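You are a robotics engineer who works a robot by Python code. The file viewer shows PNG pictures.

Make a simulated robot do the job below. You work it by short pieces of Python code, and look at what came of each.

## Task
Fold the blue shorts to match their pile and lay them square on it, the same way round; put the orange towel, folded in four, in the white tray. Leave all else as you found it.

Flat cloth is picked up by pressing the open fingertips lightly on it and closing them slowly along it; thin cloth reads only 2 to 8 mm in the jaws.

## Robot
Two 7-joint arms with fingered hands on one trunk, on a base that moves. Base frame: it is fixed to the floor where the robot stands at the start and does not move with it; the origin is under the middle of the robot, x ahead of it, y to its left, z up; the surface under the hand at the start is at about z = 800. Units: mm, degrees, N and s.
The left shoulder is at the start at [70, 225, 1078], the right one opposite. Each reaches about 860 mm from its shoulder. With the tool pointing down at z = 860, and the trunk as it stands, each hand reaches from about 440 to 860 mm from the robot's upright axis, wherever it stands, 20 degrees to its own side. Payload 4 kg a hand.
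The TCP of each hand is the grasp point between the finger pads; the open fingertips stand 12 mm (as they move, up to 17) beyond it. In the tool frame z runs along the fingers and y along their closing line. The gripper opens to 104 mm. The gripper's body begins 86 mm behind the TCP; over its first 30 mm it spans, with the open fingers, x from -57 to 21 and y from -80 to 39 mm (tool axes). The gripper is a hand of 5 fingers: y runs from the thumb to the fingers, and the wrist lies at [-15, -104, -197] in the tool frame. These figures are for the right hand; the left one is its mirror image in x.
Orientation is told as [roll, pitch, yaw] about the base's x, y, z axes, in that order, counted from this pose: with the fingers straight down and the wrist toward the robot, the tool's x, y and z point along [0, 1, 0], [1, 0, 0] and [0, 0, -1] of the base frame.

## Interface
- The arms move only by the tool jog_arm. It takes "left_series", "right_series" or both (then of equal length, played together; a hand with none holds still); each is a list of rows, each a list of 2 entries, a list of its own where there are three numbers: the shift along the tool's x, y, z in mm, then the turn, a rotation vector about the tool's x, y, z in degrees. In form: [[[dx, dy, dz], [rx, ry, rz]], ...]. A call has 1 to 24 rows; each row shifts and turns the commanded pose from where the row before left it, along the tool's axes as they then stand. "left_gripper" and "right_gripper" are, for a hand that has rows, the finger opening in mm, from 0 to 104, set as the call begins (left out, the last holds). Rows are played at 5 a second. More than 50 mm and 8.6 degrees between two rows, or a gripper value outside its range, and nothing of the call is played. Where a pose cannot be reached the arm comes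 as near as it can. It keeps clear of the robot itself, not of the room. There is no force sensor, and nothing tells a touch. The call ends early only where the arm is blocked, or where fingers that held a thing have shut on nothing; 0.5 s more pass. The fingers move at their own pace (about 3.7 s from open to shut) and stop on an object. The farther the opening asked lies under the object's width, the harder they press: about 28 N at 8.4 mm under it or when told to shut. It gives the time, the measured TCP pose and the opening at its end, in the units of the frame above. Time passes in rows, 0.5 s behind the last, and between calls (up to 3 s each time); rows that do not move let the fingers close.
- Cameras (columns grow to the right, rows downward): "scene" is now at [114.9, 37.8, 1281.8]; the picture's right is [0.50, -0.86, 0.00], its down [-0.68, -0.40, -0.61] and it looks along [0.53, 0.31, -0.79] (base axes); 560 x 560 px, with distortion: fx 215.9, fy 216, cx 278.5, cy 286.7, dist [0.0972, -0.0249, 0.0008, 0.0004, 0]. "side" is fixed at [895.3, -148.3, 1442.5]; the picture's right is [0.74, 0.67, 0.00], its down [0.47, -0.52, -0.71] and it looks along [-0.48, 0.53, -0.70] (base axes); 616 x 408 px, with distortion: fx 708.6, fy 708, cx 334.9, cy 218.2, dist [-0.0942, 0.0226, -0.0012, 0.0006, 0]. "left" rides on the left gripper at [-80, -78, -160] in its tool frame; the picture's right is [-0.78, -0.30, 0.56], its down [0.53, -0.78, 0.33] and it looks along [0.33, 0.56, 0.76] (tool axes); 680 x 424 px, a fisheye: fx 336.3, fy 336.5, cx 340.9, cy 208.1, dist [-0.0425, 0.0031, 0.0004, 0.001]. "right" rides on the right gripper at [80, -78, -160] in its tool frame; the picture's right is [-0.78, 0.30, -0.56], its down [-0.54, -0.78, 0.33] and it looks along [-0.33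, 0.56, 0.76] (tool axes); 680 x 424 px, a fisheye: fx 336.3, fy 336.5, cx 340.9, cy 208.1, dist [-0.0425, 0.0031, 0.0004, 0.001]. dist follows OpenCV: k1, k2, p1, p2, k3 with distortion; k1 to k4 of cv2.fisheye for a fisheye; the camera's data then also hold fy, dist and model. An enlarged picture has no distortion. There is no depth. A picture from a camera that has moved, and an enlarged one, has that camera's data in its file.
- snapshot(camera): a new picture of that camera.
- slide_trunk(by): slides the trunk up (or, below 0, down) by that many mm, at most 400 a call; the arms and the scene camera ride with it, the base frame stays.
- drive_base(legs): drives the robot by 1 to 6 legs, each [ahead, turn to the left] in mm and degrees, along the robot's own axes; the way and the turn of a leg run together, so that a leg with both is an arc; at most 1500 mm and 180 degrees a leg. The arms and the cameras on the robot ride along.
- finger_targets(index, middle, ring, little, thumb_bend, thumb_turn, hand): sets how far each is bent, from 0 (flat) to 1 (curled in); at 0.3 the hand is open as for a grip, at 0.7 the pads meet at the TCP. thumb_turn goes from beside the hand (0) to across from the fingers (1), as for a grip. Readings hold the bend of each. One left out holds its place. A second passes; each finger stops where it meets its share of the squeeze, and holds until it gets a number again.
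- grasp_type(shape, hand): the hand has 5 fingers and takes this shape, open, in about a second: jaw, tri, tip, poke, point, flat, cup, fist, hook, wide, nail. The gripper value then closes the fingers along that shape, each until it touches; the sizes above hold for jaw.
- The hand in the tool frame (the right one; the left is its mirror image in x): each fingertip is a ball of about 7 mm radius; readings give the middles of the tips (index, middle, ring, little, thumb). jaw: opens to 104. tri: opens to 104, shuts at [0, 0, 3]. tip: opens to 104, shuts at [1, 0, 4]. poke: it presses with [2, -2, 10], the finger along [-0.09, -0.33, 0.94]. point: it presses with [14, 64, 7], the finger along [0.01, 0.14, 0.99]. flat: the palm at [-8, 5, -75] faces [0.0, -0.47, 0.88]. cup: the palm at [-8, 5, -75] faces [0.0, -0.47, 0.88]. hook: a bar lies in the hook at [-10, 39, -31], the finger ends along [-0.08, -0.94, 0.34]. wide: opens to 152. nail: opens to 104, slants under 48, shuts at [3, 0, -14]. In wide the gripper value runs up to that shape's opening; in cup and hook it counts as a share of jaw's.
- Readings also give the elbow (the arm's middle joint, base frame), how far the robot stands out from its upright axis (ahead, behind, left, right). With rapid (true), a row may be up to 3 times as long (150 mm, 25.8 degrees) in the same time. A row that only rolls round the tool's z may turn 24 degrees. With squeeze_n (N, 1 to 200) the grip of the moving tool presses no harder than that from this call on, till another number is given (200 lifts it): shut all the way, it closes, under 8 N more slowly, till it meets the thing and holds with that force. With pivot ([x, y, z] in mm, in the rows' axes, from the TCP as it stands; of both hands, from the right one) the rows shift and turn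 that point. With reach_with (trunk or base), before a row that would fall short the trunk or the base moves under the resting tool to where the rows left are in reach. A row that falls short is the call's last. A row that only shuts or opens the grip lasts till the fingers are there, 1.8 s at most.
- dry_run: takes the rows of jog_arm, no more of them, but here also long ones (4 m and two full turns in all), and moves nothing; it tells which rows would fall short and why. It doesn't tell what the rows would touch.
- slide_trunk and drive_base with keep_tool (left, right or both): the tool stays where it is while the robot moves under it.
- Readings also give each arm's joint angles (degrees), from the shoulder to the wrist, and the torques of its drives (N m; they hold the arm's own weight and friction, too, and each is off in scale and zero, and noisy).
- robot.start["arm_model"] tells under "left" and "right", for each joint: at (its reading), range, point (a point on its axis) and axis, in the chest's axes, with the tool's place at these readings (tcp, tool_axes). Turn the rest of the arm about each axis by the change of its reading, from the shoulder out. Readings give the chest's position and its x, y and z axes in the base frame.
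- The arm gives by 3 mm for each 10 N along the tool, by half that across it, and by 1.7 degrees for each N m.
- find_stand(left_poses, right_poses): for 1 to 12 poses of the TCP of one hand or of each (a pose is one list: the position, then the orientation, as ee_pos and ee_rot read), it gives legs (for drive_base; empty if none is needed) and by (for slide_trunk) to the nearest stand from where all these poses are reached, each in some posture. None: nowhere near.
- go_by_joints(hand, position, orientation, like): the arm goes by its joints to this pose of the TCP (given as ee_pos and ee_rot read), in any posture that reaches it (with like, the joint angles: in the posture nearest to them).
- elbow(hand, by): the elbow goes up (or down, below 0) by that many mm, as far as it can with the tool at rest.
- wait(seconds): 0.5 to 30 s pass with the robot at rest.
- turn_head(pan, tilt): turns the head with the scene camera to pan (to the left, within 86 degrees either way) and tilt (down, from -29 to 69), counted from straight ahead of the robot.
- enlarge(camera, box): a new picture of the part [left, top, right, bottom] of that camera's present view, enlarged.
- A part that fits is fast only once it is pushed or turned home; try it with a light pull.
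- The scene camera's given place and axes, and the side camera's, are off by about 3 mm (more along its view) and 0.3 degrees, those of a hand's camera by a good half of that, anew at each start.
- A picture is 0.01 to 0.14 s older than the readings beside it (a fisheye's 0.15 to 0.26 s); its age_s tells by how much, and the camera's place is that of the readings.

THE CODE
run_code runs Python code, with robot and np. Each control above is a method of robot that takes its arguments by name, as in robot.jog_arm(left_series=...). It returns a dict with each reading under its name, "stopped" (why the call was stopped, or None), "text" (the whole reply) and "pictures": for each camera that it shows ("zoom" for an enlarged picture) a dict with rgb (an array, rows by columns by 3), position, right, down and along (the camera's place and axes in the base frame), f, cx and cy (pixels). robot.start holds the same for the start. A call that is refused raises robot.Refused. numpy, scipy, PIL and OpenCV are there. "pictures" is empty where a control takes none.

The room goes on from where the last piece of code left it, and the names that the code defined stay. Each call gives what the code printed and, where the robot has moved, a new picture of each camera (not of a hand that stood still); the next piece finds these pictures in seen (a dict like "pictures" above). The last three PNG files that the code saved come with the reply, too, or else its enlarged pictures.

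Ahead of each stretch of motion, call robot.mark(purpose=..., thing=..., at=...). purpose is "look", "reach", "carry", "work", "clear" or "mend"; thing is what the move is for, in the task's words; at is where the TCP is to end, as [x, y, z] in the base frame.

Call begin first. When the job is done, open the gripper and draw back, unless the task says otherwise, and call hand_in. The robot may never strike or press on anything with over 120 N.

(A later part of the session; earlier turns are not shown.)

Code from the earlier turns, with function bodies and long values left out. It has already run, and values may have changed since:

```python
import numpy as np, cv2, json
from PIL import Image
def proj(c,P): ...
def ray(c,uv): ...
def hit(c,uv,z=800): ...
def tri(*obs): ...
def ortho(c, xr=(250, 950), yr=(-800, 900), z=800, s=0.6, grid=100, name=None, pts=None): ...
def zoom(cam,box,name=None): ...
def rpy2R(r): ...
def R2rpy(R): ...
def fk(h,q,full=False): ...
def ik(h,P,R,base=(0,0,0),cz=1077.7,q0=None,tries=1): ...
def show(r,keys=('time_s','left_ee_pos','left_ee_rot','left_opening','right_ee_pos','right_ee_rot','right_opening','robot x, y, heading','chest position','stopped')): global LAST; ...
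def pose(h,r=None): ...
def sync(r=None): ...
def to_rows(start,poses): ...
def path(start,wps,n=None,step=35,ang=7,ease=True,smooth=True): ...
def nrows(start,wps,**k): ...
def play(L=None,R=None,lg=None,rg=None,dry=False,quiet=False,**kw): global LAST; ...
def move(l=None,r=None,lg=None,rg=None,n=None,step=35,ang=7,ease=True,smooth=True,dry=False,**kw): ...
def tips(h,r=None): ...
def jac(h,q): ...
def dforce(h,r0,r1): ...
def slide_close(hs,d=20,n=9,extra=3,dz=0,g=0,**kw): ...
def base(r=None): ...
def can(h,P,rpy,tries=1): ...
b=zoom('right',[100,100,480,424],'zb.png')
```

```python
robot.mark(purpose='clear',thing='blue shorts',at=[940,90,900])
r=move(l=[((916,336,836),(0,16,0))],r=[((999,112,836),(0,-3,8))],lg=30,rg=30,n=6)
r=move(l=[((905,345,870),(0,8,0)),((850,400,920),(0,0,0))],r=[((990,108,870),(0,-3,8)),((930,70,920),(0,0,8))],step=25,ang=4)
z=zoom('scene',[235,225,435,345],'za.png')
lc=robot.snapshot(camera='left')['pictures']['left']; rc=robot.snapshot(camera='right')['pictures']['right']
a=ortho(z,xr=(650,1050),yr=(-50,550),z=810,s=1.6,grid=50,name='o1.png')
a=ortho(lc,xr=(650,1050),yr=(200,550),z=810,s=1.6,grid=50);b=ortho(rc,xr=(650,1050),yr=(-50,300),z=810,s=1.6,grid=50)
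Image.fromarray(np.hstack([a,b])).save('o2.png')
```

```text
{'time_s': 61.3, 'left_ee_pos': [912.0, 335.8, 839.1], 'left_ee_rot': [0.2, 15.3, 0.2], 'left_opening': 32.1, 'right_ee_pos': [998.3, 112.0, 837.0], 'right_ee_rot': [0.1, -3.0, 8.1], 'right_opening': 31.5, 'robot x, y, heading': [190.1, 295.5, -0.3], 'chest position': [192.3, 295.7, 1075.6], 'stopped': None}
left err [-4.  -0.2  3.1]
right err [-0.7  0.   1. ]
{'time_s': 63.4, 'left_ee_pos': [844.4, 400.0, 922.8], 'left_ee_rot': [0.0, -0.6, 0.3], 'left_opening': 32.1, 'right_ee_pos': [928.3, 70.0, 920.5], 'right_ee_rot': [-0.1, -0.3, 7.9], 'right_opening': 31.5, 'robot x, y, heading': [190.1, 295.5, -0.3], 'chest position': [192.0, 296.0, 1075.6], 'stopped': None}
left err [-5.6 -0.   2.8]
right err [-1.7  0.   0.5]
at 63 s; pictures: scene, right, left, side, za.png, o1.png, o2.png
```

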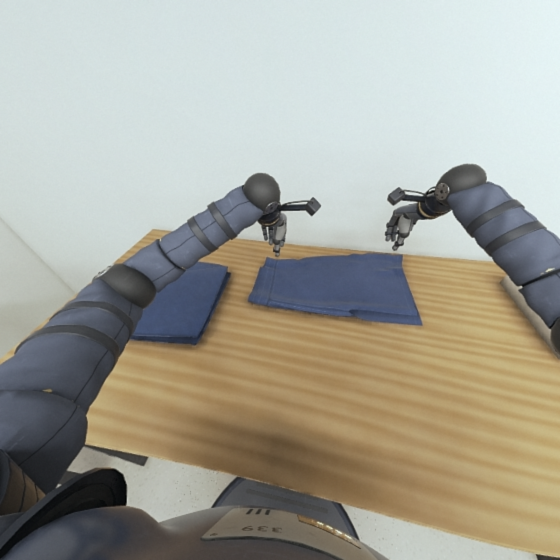

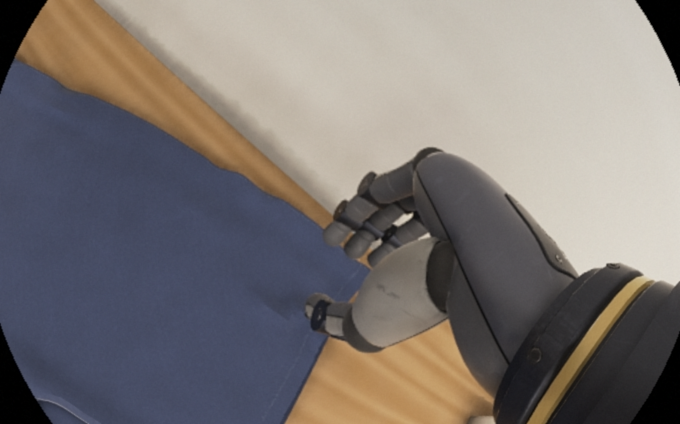

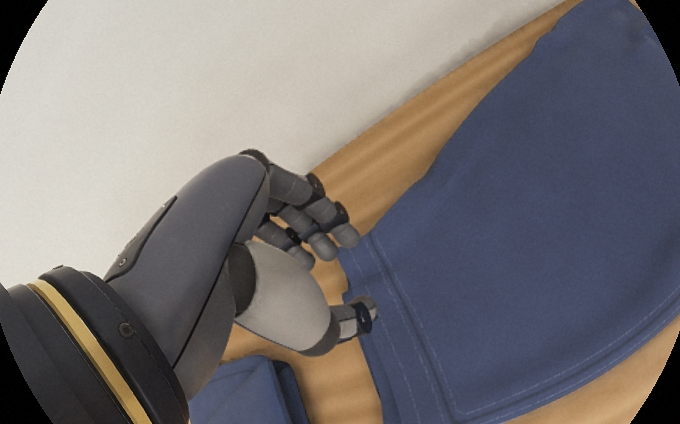

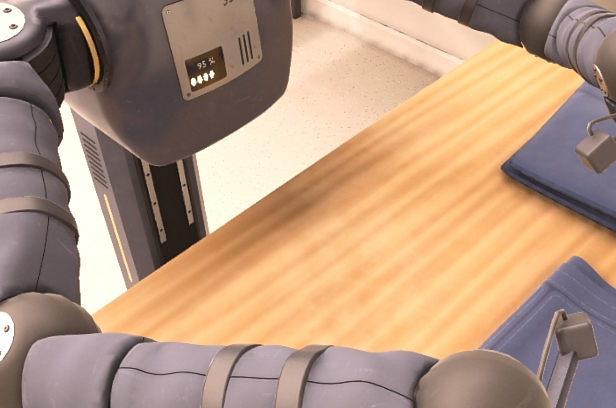

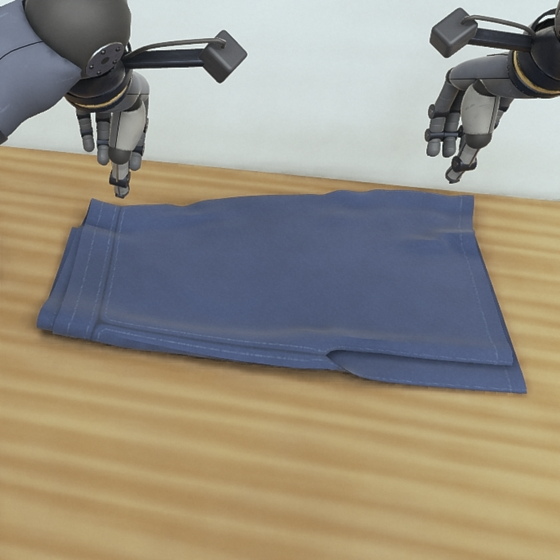

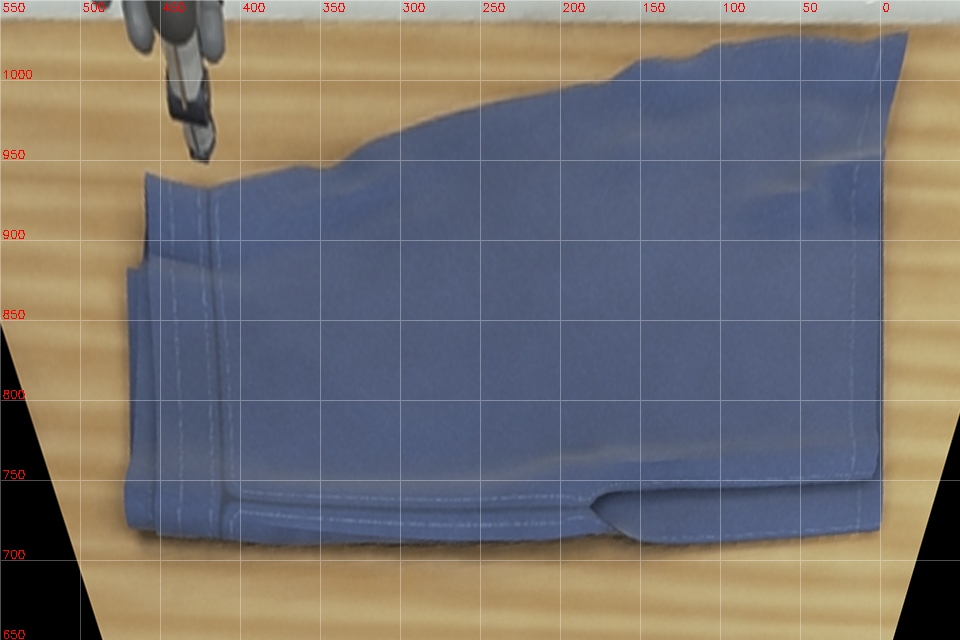

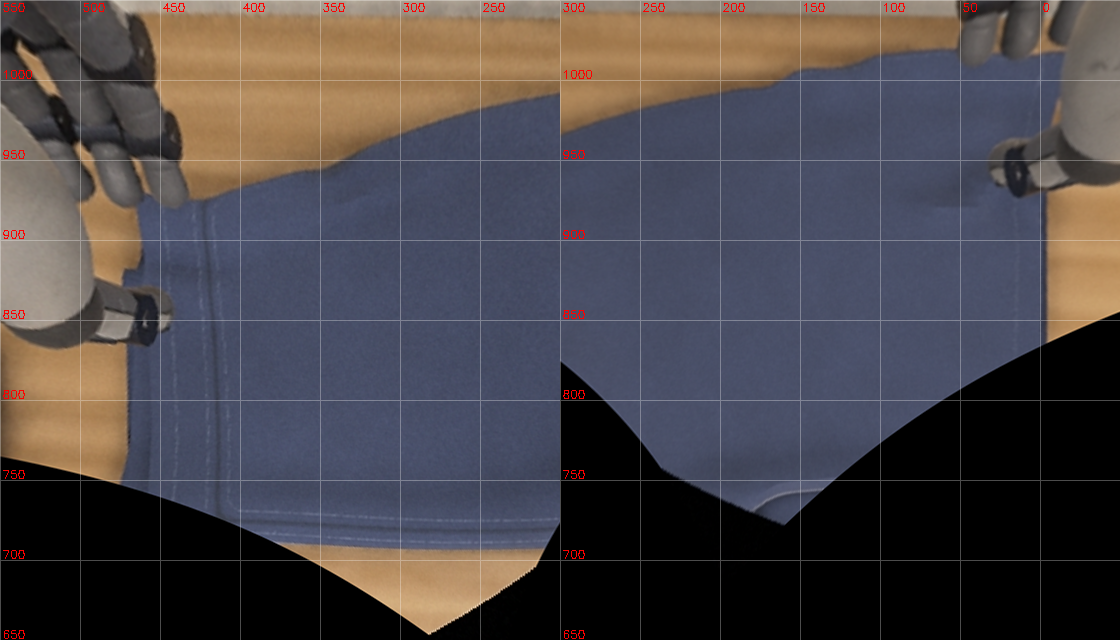

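```python
sync()
robot.mark(purpose='reach',thing='blue shorts',at=[723,212,818])
r=move(l=[((735,433,865),(0,0,-5)),((728,433,818),(0,0,-5))],r=[((760,195,875),(0,0,10)),((724,212,818),(0,0,10))],lg=27,rg=22,step=26)
print(tips('left'),tips('right'))
a=zoom('left',[280,190,480,390],'za.png');b=zoom('right',[200,190,400,390],'zb.png')
```

```text
{'time_s': 66.7, 'left_ee_pos': [728.3, 433.5, 818.3], 'left_ee_rot': [0.2, -0.3, -5.0], 'left_opening': 29.7, 'right_ee_pos': [724.0, 211.7, 819.0], 'right_ee_rot': [0.3, 0.0, 10.1], 'right_opening': 21.1, 'robot x, y, heading': [190.1, 295.5, -0.3], 'chest position': [192.0, 296.0, 1076.6], 'stopped': None}
left err [0.3 0.5 0.3]
right err [ 0.  -0.3  1. ]
[[748.1 425.5 814.9]
 [750.6 443.1 814.5]
 [751.7 459.4 818.4]
 [755.2 475.1 831.1]
 [706.7 436.2 816.4]] [[740.8 220.3 815.8]
 [743.8 203.6 815.8]
 [747.3 188.3 818.6]
 [752.6 173.5 830.9]
 [704.7 208.  815.8]]
at 67 s; pictures: scene, right, left, side, za.png, zb.png
```

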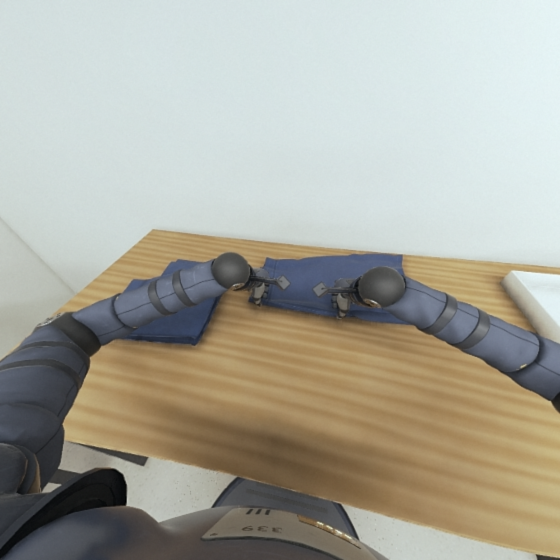

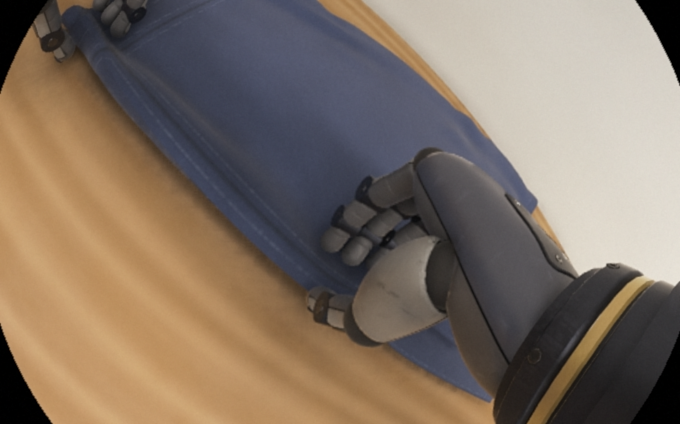

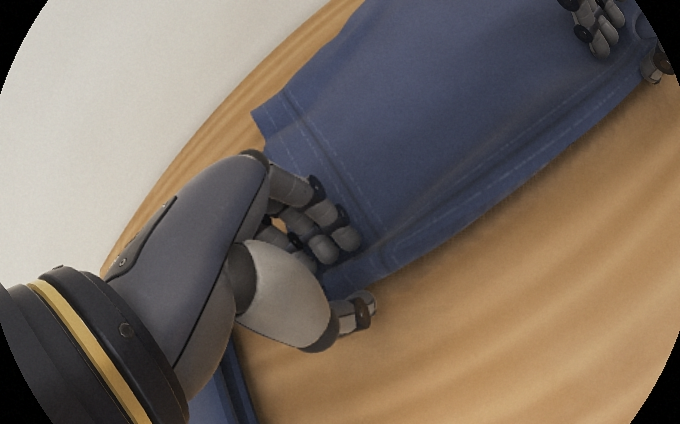

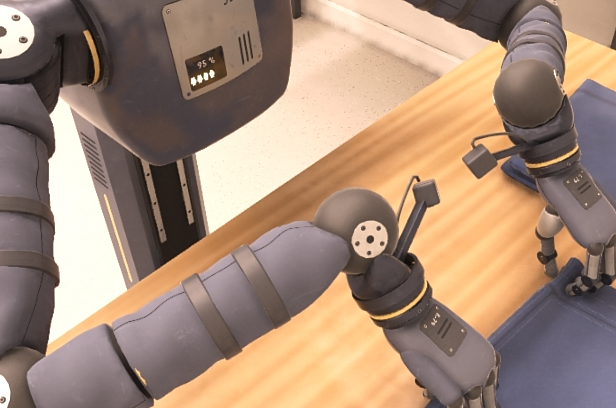

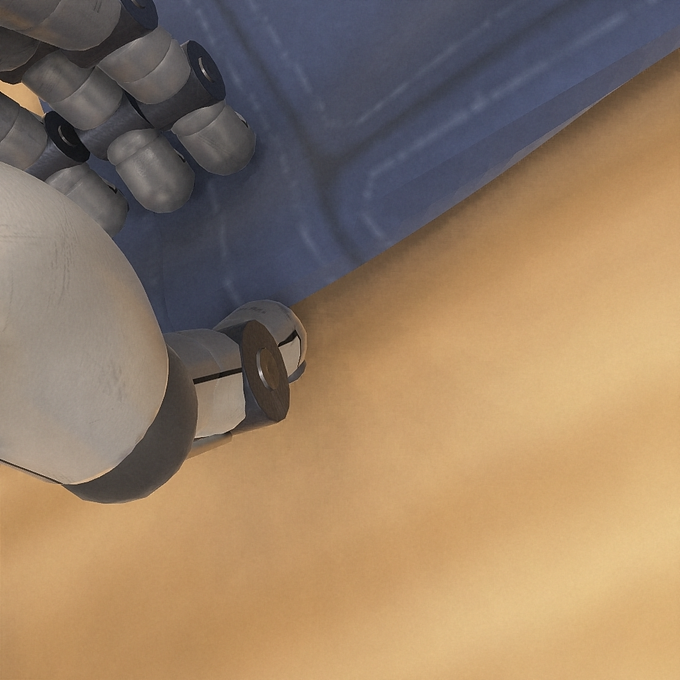

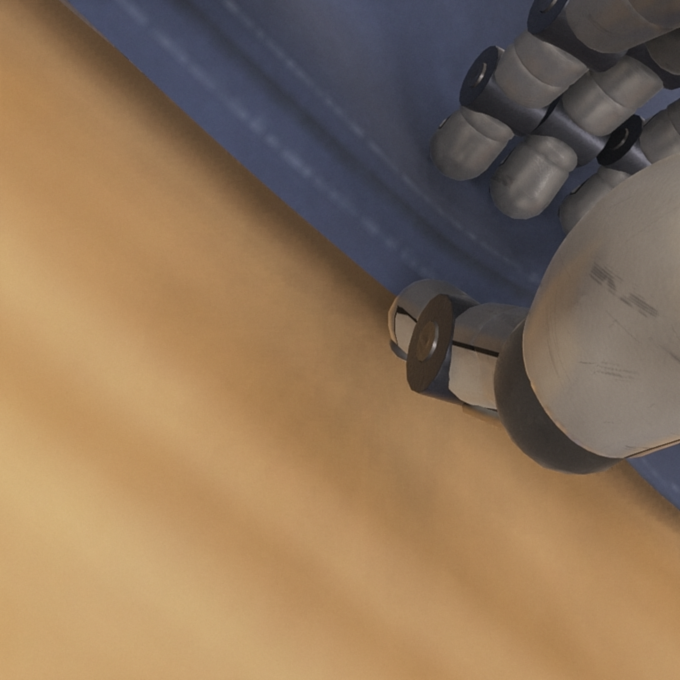

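```python
r=slide_close(['left','right'],d={'left':-10,'right':-6},n=5,extra=3,dz=-1)
robot.mark(purpose='work',thing='blue shorts',at=[570,212,830])
r=move(l=[((700,434,838),None)],r=[((700,211,838),None)],n=5)
a=zoom('left',[280,190,480,390],'za.png');b=zoom('right',[200,190,400,390],'zb.png');z=zoom('scene',[235,225,435,345],'zc.png')
```

```text
{'time_s': 69.7, 'left_ee_pos': [719.1, 434.0, 818.1], 'left_ee_rot': [0.2, -0.4, -5.1], 'left_opening': 4.8, 'right_ee_pos': [718.2, 209.9, 818.3], 'right_ee_rot': [0.2, 0.1, 10.1], 'right_opening': 0.0, 'robot x, y, heading': [190.1, 295.5, -0.3], 'chest position': [192.0, 295.8, 1076.6], 'stopped': None}
left err [1.1 0.1 1.1]
right err [ 0.1 -1.1  1.3]
{'time_s': 71.2, 'left_ee_pos': [700.5, 434.3, 837.6], 'left_ee_rot': [0.2, -0.3, -5.0], 'left_opening': 2.0, 'right_ee_pos': [700.0, 210.6, 839.2], 'right_ee_rot': [0.2, 0.1, 10.0], 'right_opening': 0.0, 'robot x, y, heading': [190.1, 295.5, -0.3], 'chest position': [192.3, 295.9, 1076.1], 'stopped': None}
left err [ 0.5  0.3 -0.4]
right err [ 0.  -0.4  1.2]
at 71 s; pictures: scene, right, left, side, za.png, zb.png, zc.png
```

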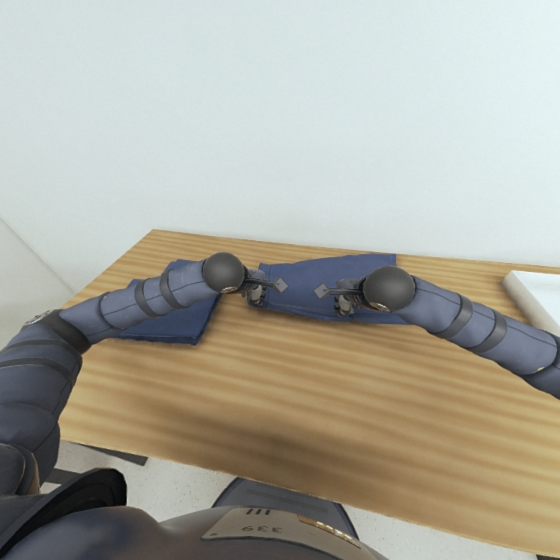

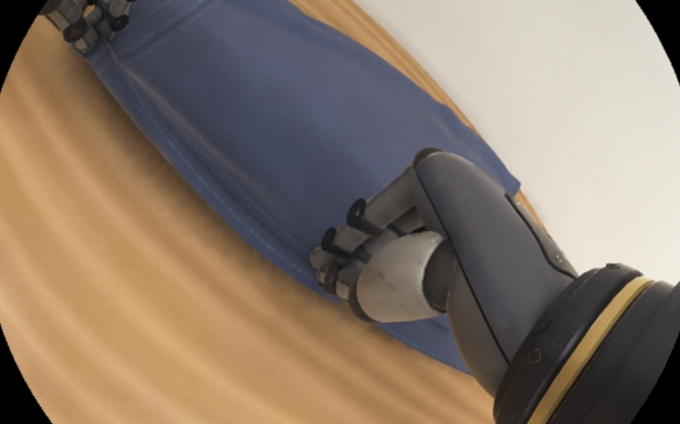

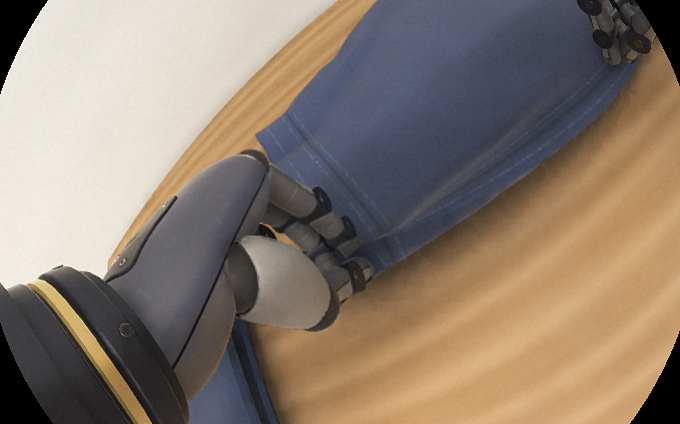

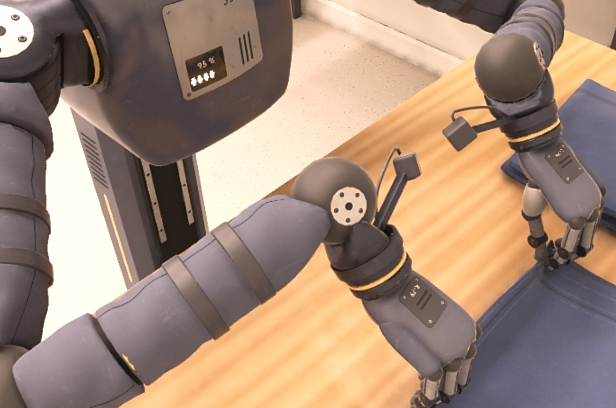

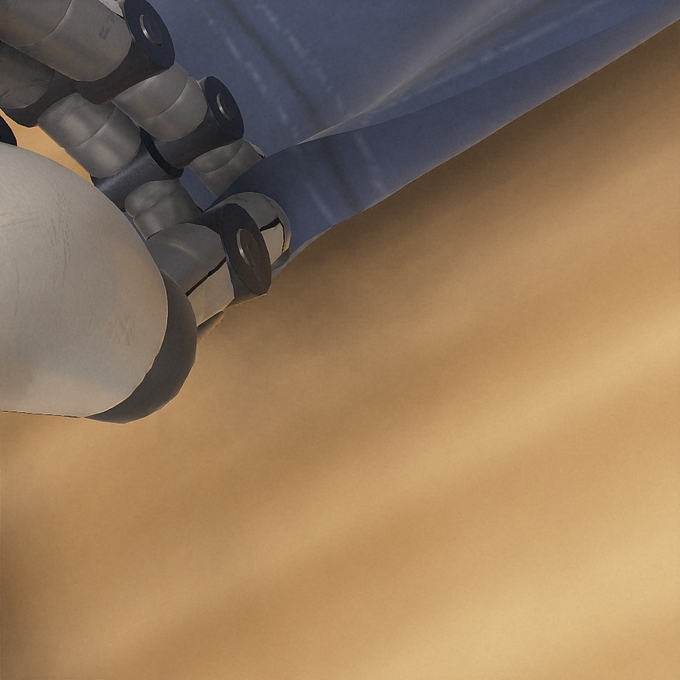

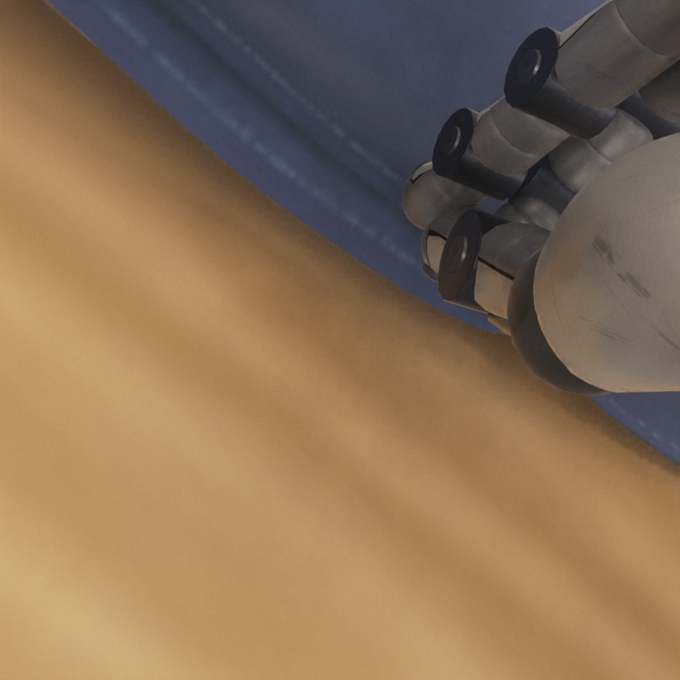

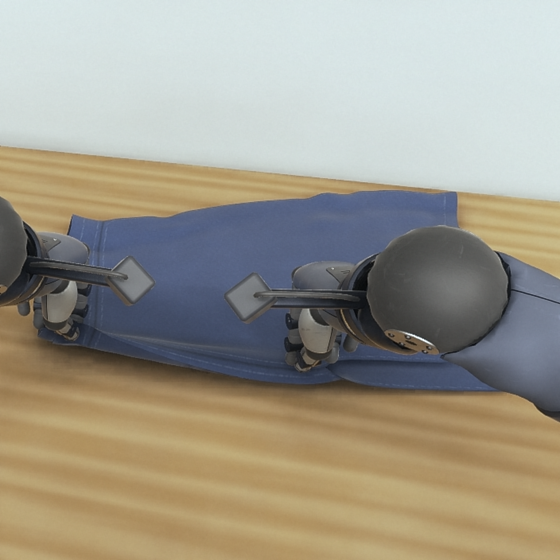

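```python
for uv in [(260,105),(385,200)]: print('seam',hit(b,uv,815).round(1))
for uv in [(240,185),(400,290)]: print('edge',hit(b,uv,808).round(1))
robot.mark(purpose='mend',thing='blue shorts',at=[716,214,815])
r=move(r=[((715,214,836),(0,0,10))],rg=32,n=6)
r=move(r=[((715,214,814),(0,0,10))],n=4); print(tips('right'))
r=slide_close(['right'],d=-8,n=6,extra=3,dz=0)
r=move(r=[((694,212,838),None)],n=4)
b=zoom('right',[200,190,400,390],'zb.png');z=zoom('scene',[235,225,435,345],'zc.png')
```

```text
seam [704.1 256.4 815. ]
seam [706.  221.6 815. ]
edge [690.3 248.3 808. ]
edge [694.8 205.1 808. ]
{'time_s': 73.1, 'left_ee_pos': [700.5, 434.2, 837.5], 'left_ee_rot': [0.2, -0.3, -5.1], 'left_opening': 2.0, 'right_ee_pos': [715.4, 213.7, 837.4], 'right_ee_rot': [0.2, 0.1, 10.1], 'right_opening': 33.5, 'robot x, y, heading': [190.1, 295.5, -0.3], 'chest position': [192.3, 296.0, 1076.1], 'stopped': None}
right err [ 0.4 -0.3  1.4]
{'time_s': 74.2, 'left_ee_pos': [700.4, 434.2, 837.5], 'left_ee_rot': [0.2, -0.3, -5.1], 'left_opening': 2.0, 'right_ee_pos': [714.9, 213.5, 815.8], 'right_ee_rot': [0.2, 0.0, 10.1], 'right_opening': 33.6, 'robot x, y, heading': [190.1, 295.5, -0.3], 'chest position': [192.2, 296.0, 1076.1], 'stopped': None}
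right err [-0.1 -0.5  1.8]
[[735.7 223.8 811.1]
 [739.5 206.9 811.1]
 [741.5 190.8 816.1]
 [747.9 175.5 828.3]
 [691.6 209.3 813. ]]
{'time_s': 76.5, 'left_ee_pos': [699.9, 434.3, 837.7], 'left_ee_rot': [0.2, -0.3, -5.1], 'left_opening': 1.8, 'right_ee_pos': [707.7, 212.7, 818.1], 'right_ee_rot': [0.3, -0.1, 10.1], 'right_opening': 0.0, 'robot x, y, heading': [190.1, 295.5, -0.3], 'chest position': [191.6, 296.2, 1076.1], 'stopped': None}
right err [0.6 0.1 4.1]
{'time_s': 77.8, 'left_ee_pos': [700.5, 434.4, 837.5], 'left_ee_rot': [0.2, -0.3, -5.0], 'left_opening': 1.8, 'right_ee_pos': [694.4, 212.1, 838.8], 'right_ee_rot': [0.3, 0.1, 10.1], 'right_opening': 0.0, 'robot x, y, heading': [190.1, 295.5, -0.3], 'chest position': [192.4, 296.1, 1076.0], 'stopped': None}
right err [0.4 0.1 0.8]
at 78 s; pictures: scene, right, side, zb.png, zc.png
```

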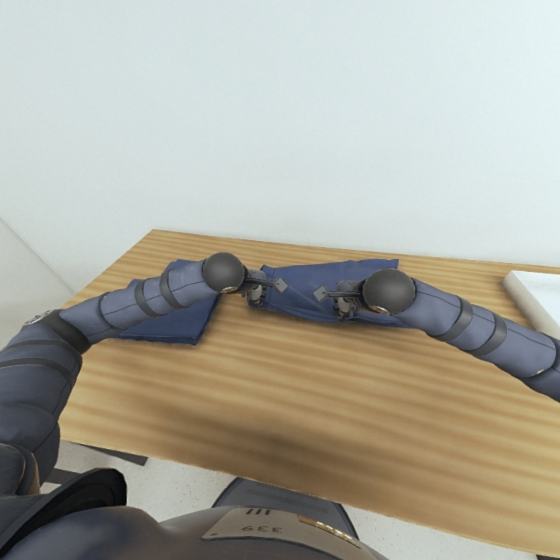

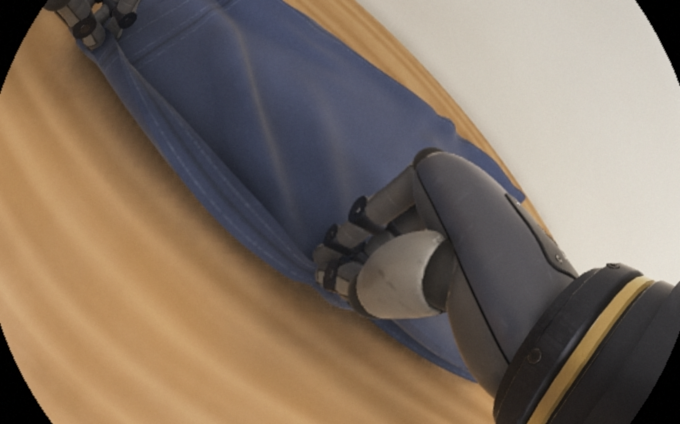

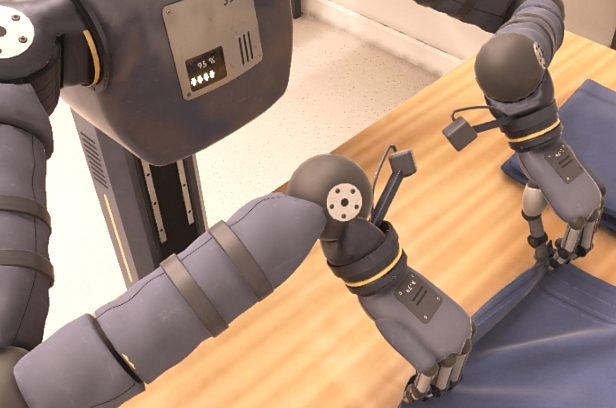

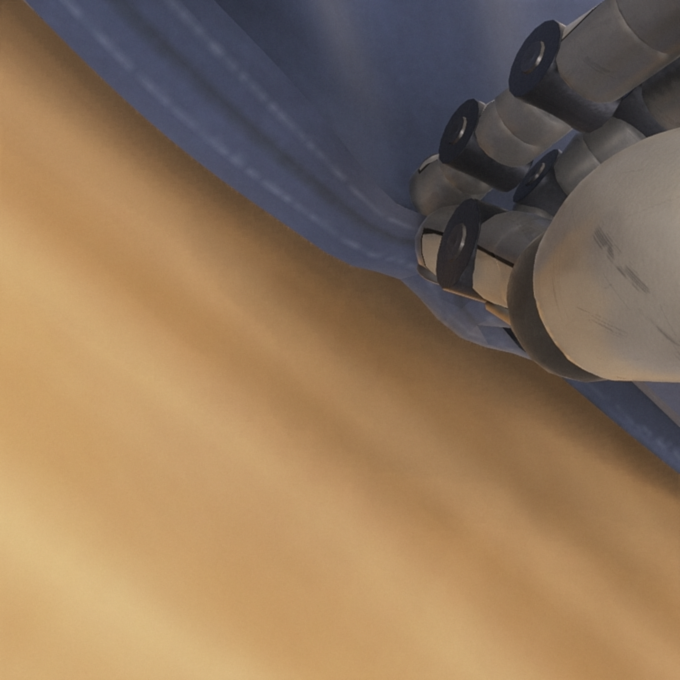

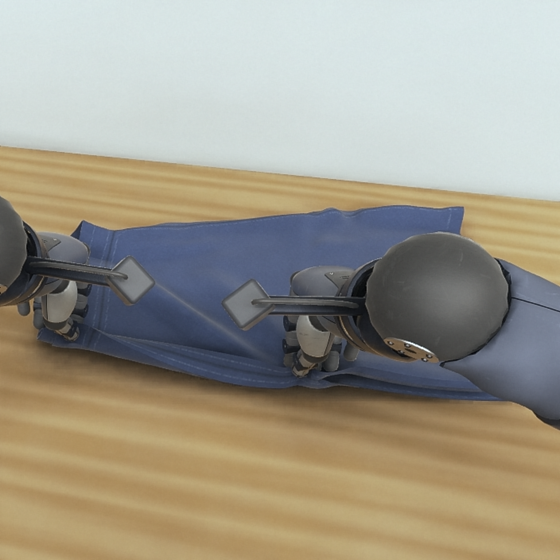

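```python
robot.mark(purpose='work',thing='blue shorts',at=[565,207,828])
r=move(l=[((696,436,829),None)],r=[((688,206,827),None)],n=3)
r=robot.drive_base(legs=[[-120,0]]); show(r); sync(r)
z=zoom('scene',[225,225,445,365],'zc.png')
lc=robot.snapshot(camera='left')['pictures']['left']; rc=robot.snapshot(camera='right')['pictures']['right']
a=ortho(lc,xr=(520,950),yr=(150,550),z=808,s=1.4,grid=50);b=ortho(rc,xr=(520,950),yr=(-50,450),z=808,s=1.4,grid=50)
Image.fromarray(np.hstack([a,b])).save('o2.png')
```

```text
{'time_s': 79.0, 'left_ee_pos': [696.0, 435.3, 828.7], 'left_ee_rot': [0.1, -0.3, -5.2], 'left_opening': 1.8, 'right_ee_pos': [688.5, 207.0, 829.0], 'right_ee_rot': [0.4, -0.1, 10.2], 'right_opening': 0.0, 'robot x, y, heading': [190.1, 295.5, -0.3], 'chest position': [192.3, 296.1, 1075.9], 'stopped': None}
left err [ 0.  -0.7 -0.3]
right err [0.5 1.  2. ]
{'time_s': 80.5, 'left_ee_pos': [577.0, 435.9, 829.3], 'left_ee_rot': [0.1, -0.4, -5.2], 'left_opening': 1.7, 'right_ee_pos': [569.0, 206.9, 828.8], 'right_ee_rot': [0.1, 0.0, 10.3], 'right_opening': 0.0, 'robot x, y, heading': [77.2, 297.1, -0.2], 'chest position': [73.0, 296.4, 1075.9], 'stopped': None}
at 81 s; pictures: scene, right, left, side, zc.png, o2.png
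```

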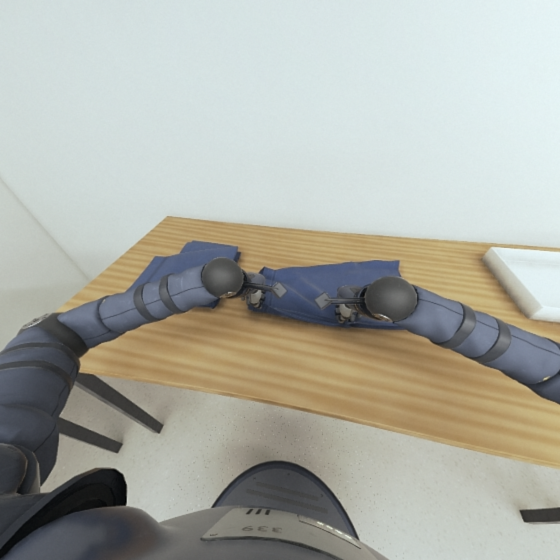

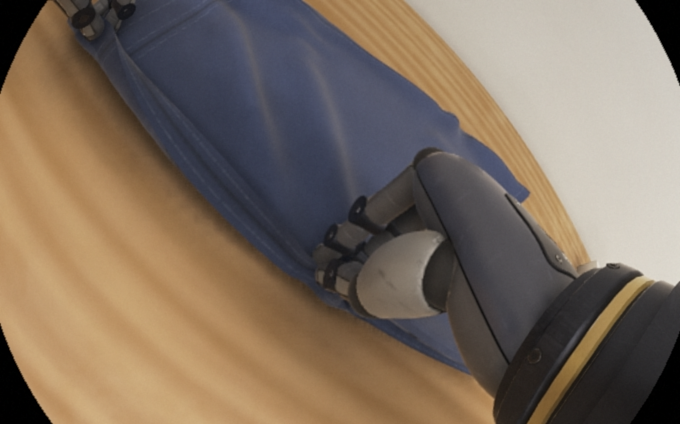

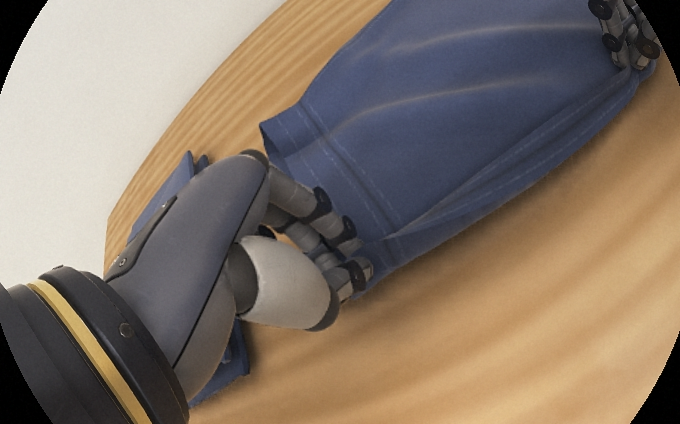

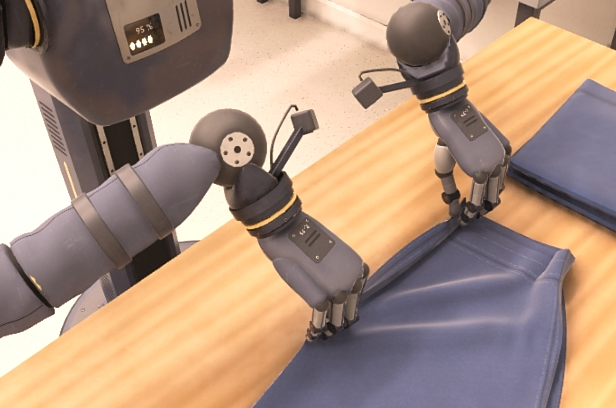

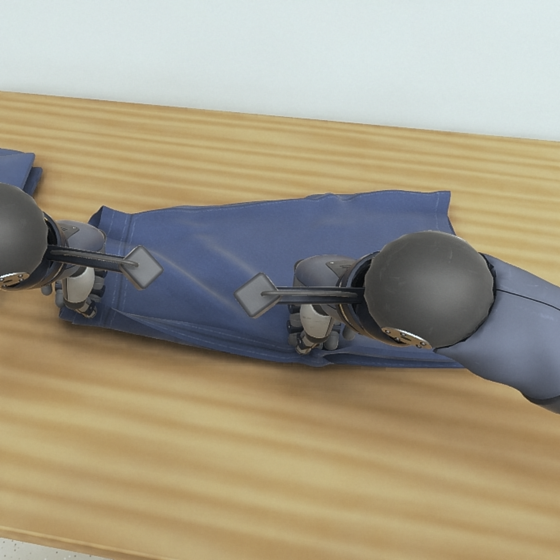

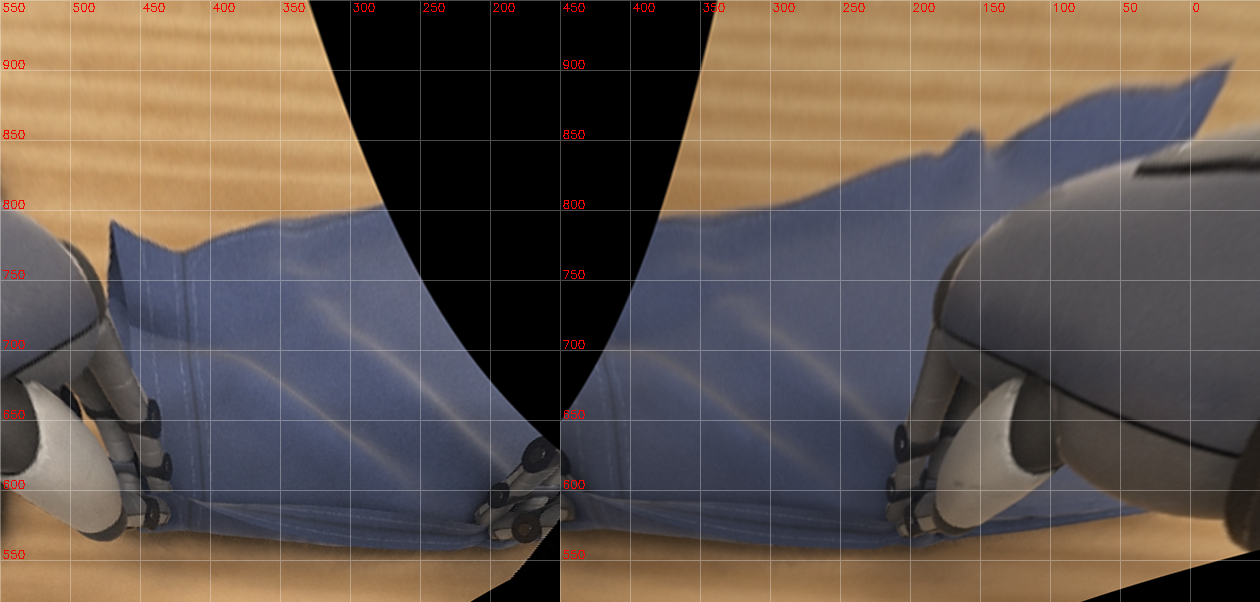

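```python
robot.mark(purpose='clear',thing='blue shorts',at=[600,60,930])
r=move(l=[((575,436,825),None)],r=[((565,207,825),None)],lg=36,rg=36,n=7)
r=move(l=[((580,445,870),None),((610,500,940),(0,0,-25))],r=[((572,195,870),None),((600,40,940),(0,0,30))],step=30)
z=zoom('scene',[225,225,445,365],'za.png')
sd=robot.snapshot(camera='side')['pictures']['side']
a=ortho(z,xr=(520,950),yr=(-50,550),z=808,s=1.6,grid=50,name='o1.png')
zs2=zoom('side',[250,180,616,408],'zb.png')
```

```text
{'time_s': 83.2, 'left_ee_pos': [575.7, 435.9, 825.0], 'left_ee_rot': [0.1, -0.3, -5.2], 'left_opening': 36.4, 'right_ee_pos': [565.9, 206.6, 825.0], 'right_ee_rot': [0.1, 0.1, 10.3], 'right_opening': 36.1, 'robot x, y, heading': [77.1, 297.1, -0.2], 'chest position': [73.8, 296.4, 1075.9], 'stopped': None}
left err [ 0.7 -0.1  0. ]
right err [ 0.9 -0.4  0. ]
{'time_s': 85.8, 'left_ee_pos': [611.1, 500.2, 939.5], 'left_ee_rot': [0.0, 0.0, -25.1], 'left_opening': 36.3, 'right_ee_pos': [600.7, 39.8, 939.9], 'right_ee_rot': [0.0, 0.0, 29.9], 'right_opening': 36.1, 'robot x, y, heading': [77.1, 297.1, -0.2], 'chest position': [73.9, 296.6, 1074.7], 'stopped': None}
left err [ 1.1  0.2 -0.5]
right err [ 0.7 -0.2 -0.1]
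at 86 s; pictures: scene, right, left, side, za.png, o1.png, zb.png
```

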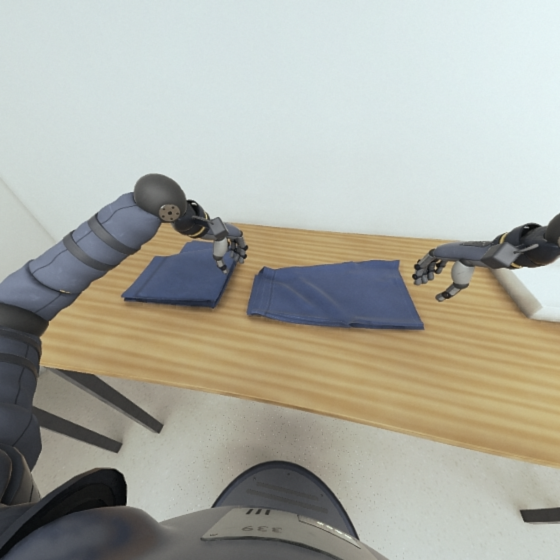

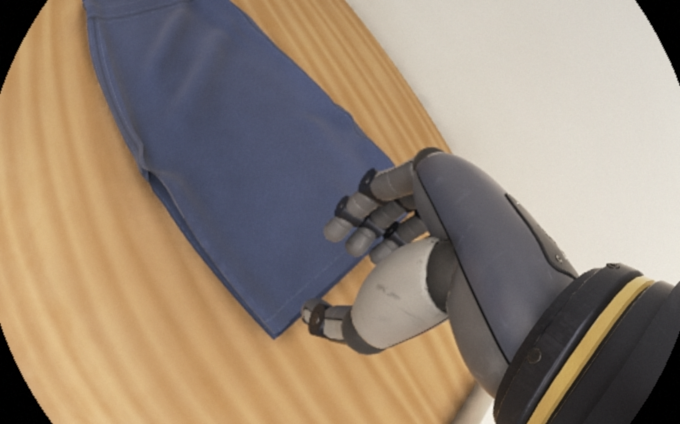

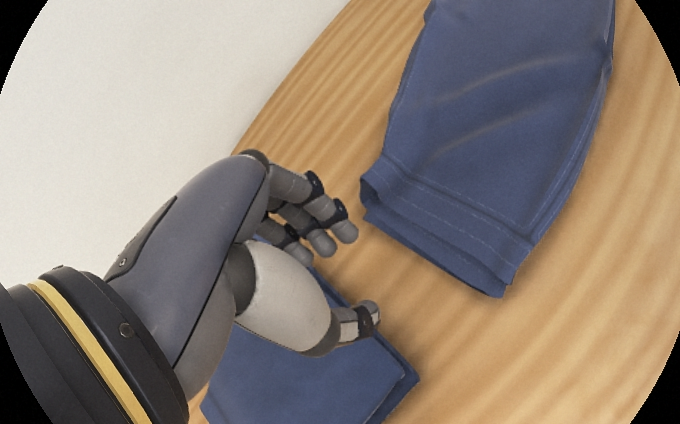

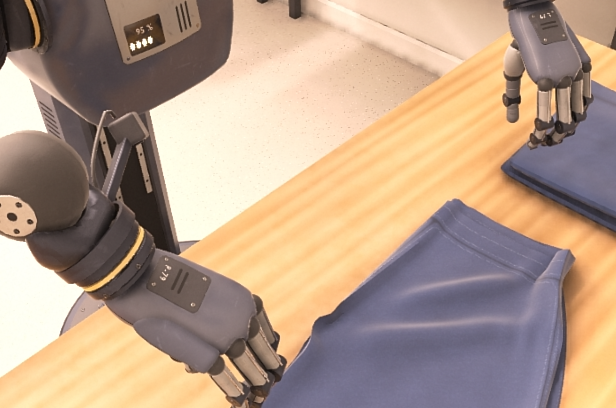

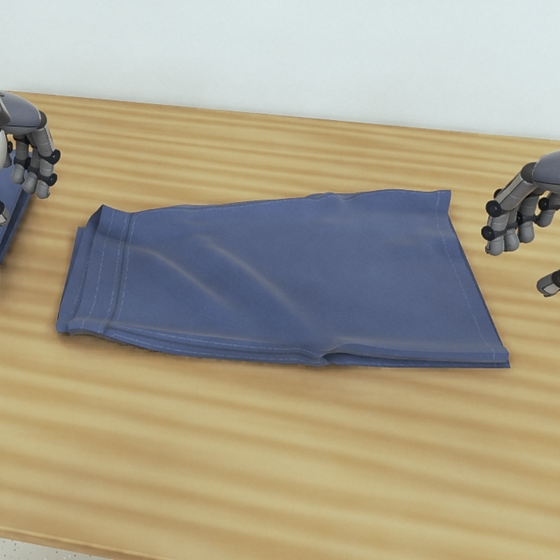

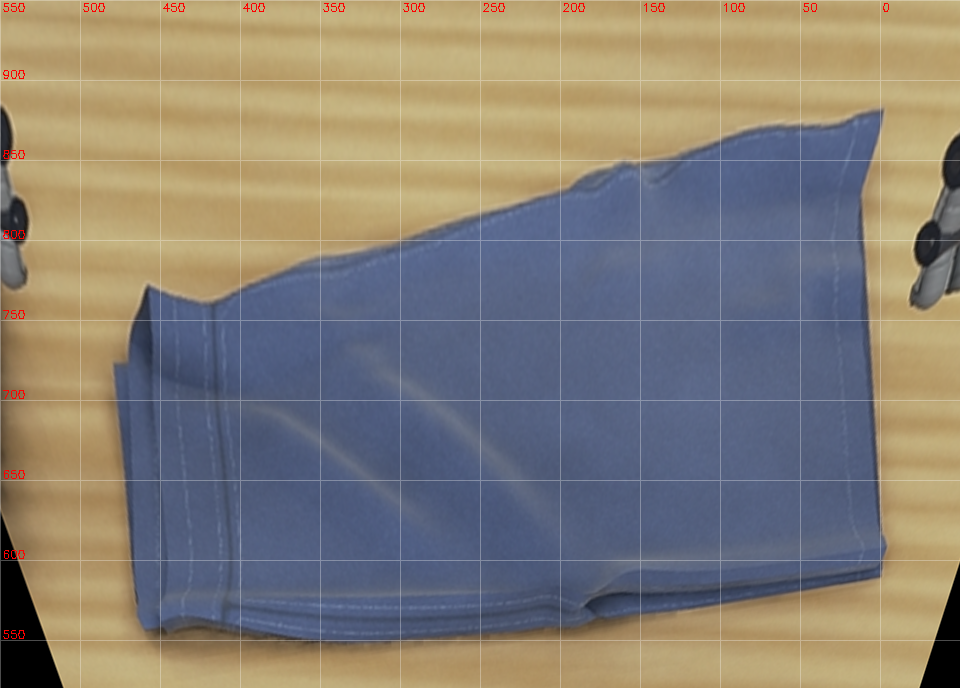

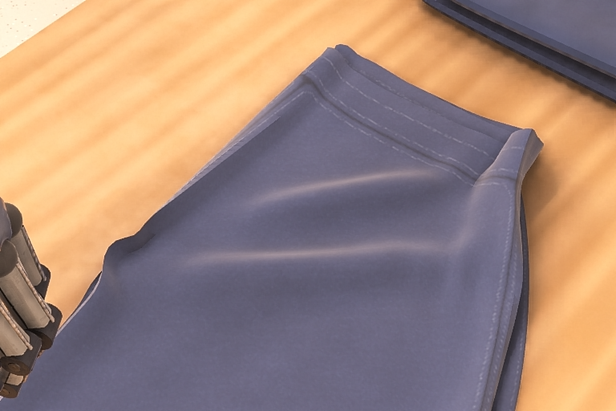

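```python
def wrist(h,P,R):
    w=np.array([-15 if h=='right' else 15,-104,-197.]);return np.array(P)+R@w
def shoulder(h,b,cz):
    a=np.radians(b[2]);sy=225 if h=='left' else -225
    return np.array([b[0]+70*np.cos(a)-sy*np.sin(a),b[1]+70*np.sin(a)+sy*np.cos(a),cz])
def wd(h,P,yaw,b,cz,pitch=0): return np.linalg.norm(wrist(h,P,rpy2R([0,pitch,yaw]))-shoulder(h,b,cz))
near=[(600,208,815),(600,208,1110),(600,860,1090),(619,572,845)]
far=[(795,218,815),(795,218,1110),(795,870,1090),(814,582,845)]
for farh in ('left','right'):
  for by in (297,350,400,450,500):
    best=None
    for bx in range(60,241,20):
        tot=[];ths=[]
        for i,(pn,pf) in enumerate(zip(near,far)):
            o=[]
            for th in range(-45,61,5):
                cz=1077 if i in(0,3) else 1200
                dl=wd('left',pf if farh=='left' else pn,-87,(bx,by,th),cz);dr=wd('right',pn if farh=='left' else pf,93,(bx,by,th),cz)
                o.append((max(dl,dr),min(dl,dr),th))
            m=min(o);tot.append(m[0]);ths.append((round(m[0]),round(m[1]),m[2]))
        if best is None or max(tot)<best[0]: best=(max(tot),bx,ths)
    print(farh,by,best[1],best[2])
```

```text
left 297 240 [(437, 419, -25), (445, 428, -25), (715, 712, 15), (534, 524, -5)]
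left 350 240 [(439, 437, -30), (447, 446, -30), (679, 668, 10), (509, 495, -5)]
left 400 240 [(462, 443, -35), (470, 451, -35), (640, 634, 10), (483, 479, -10)]
left 450 240 [(472, 470, -35), (480, 478, -35), (607, 599, 5), (467, 461, -15)]
left 500 240 [(501, 488, -35), (508, 495, -35), (576, 564, 5), (459, 442, -15)]
right 297 240 [(444, 438, 20), (452, 446, 20), (689, 671, 50), (507, 504, 40)]
right 350 240 [(456, 456, 15), (464, 464, 15), (648, 634, 45), (492, 473, 35)]
right 400 240 [(478, 472, 10), (485, 480, 10), (608, 603, 45), (466, 465, 35)]
right 450 240 [(504, 491, 5), (511, 499, 5), (575, 569, 45), (462, 445, 35)]
right 500 240 [(530, 518, 5), (537, 525, 5), (550, 533, 45), (445, 445, 30)]
at 86 s; pictures: none, as the robot has not moved
```

```python
res=[]
for farh in ('left','right'):
  for by in range(420,621,20):
    for bx in (160,180,200,220):
        for th in range(-30,46,5):
            m=0
            for i,(pn,pf) in enumerate(zip(near,far)):
                cz=1150
                dl=wd('left',pf if farh=='left' else pn,-87,(bx,by,th),cz);dr=wd('right',pn if farh=='left' else pf,93,(bx,by,th),cz)
                m=max(m,dl,dr)
            res.append((round(m),farh,bx,by,th))
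for f in ('left','right'):
  for bx in (160,180,200,220): print(sorted([x for x in res if x[1]==f and x[2]==bx])[:3])
def chain(h,pts,yaw,b,cz,q0):
    out=[]
    for P in pts:
        e,q=ik(h,P,rpy2R([0,0,yaw]),b,cz,q0=q0,tries=3);q0=q;out.append((round(float(e),1),q.round().astype(int).tolist()))
    return out
for f,b in (('left',(200,520,-10)),('right',(200,500,25))):
    print(f,b)
    print(chain('left',far if f=='left' else near,-87,b,1150,LAST['left_joint angles']))
    print(chain('right',near if f=='left' else far,93,b,1150,LAST['right_joint angles']))
```

```text
[(662, 'left', 160, 600, -30), (668, 'left', 160, 540, -20), (668, 'left', 160, 560, -25)]
[(648, 'left', 180, 600, -30), (653, 'left', 180, 560, -25), (653, 'left', 180, 580, -30)]
[(634, 'left', 200, 600, -30), (638, 'left', 200, 580, -30), (639, 'left', 200, 560, -25)]
[(621, 'left', 220, 600, -30), (624, 'left', 220, 580, -30), (625, 'left', 220, 560, -25)]
[(660, 'right', 160, 440, 40), (665, 'right', 160, 460, 35), (667, 'right', 160, 420, 45)]
[(645, 'right', 180, 440, 40), (650, 'right', 180, 420, 45), (651, 'right', 180, 460, 35)]
[(632, 'right', 200, 440, 40), (633, 'right', 200, 420, 45), (637, 'right', 200, 460, 35)]
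[(617, 'right', 220, 420, 45), (619, 'right', 220, 440, 40), (622, 'right', 220, 440, 45)]
left (200, 520, -10)
[(13.9, [76, -21, -90, 16, 110, -51, -52]), (16.7, [106, -21, -90, 15, 123, -72, -41]), (0.0, [106, 65, -89, 61, 125, -98, -72]), (0.0, [81, 42, -95, 76, 116, -53, -55])]
[(0.0, [46, 57, -55, 97, 103, -77, -74]), (0.0, [79, 52, -45, 96, 120, -105, -48]), (70.7, [112, -21, -90, 69, 121, -47, -15]), (0.0, [88, 11, -107, 95, 104, -39, -28])]
right (200, 500, 25)
[(101.5, [54, -21, -90, 77, 64, -49, -17]), (102.2, [122, -21, -90, 79, 132, -39, -18]), (0.0, [108, 41, -95, 80, 137, -88, -70]), (0.0, [89, 11, -107, 91, 115, -43, -46])]
[(0.0, [40, 85, -60, 78, 130, -65, -91]), (0.0, [76, 81, -43, 77, 117, -107, -60]), (6.8, [100, -16, -49, 7, 79, -77, -45]), (0.0, [59, 42, -59, 81, 89, -65, -40])]
at 86 s; pictures: none, as the robot has not moved
```

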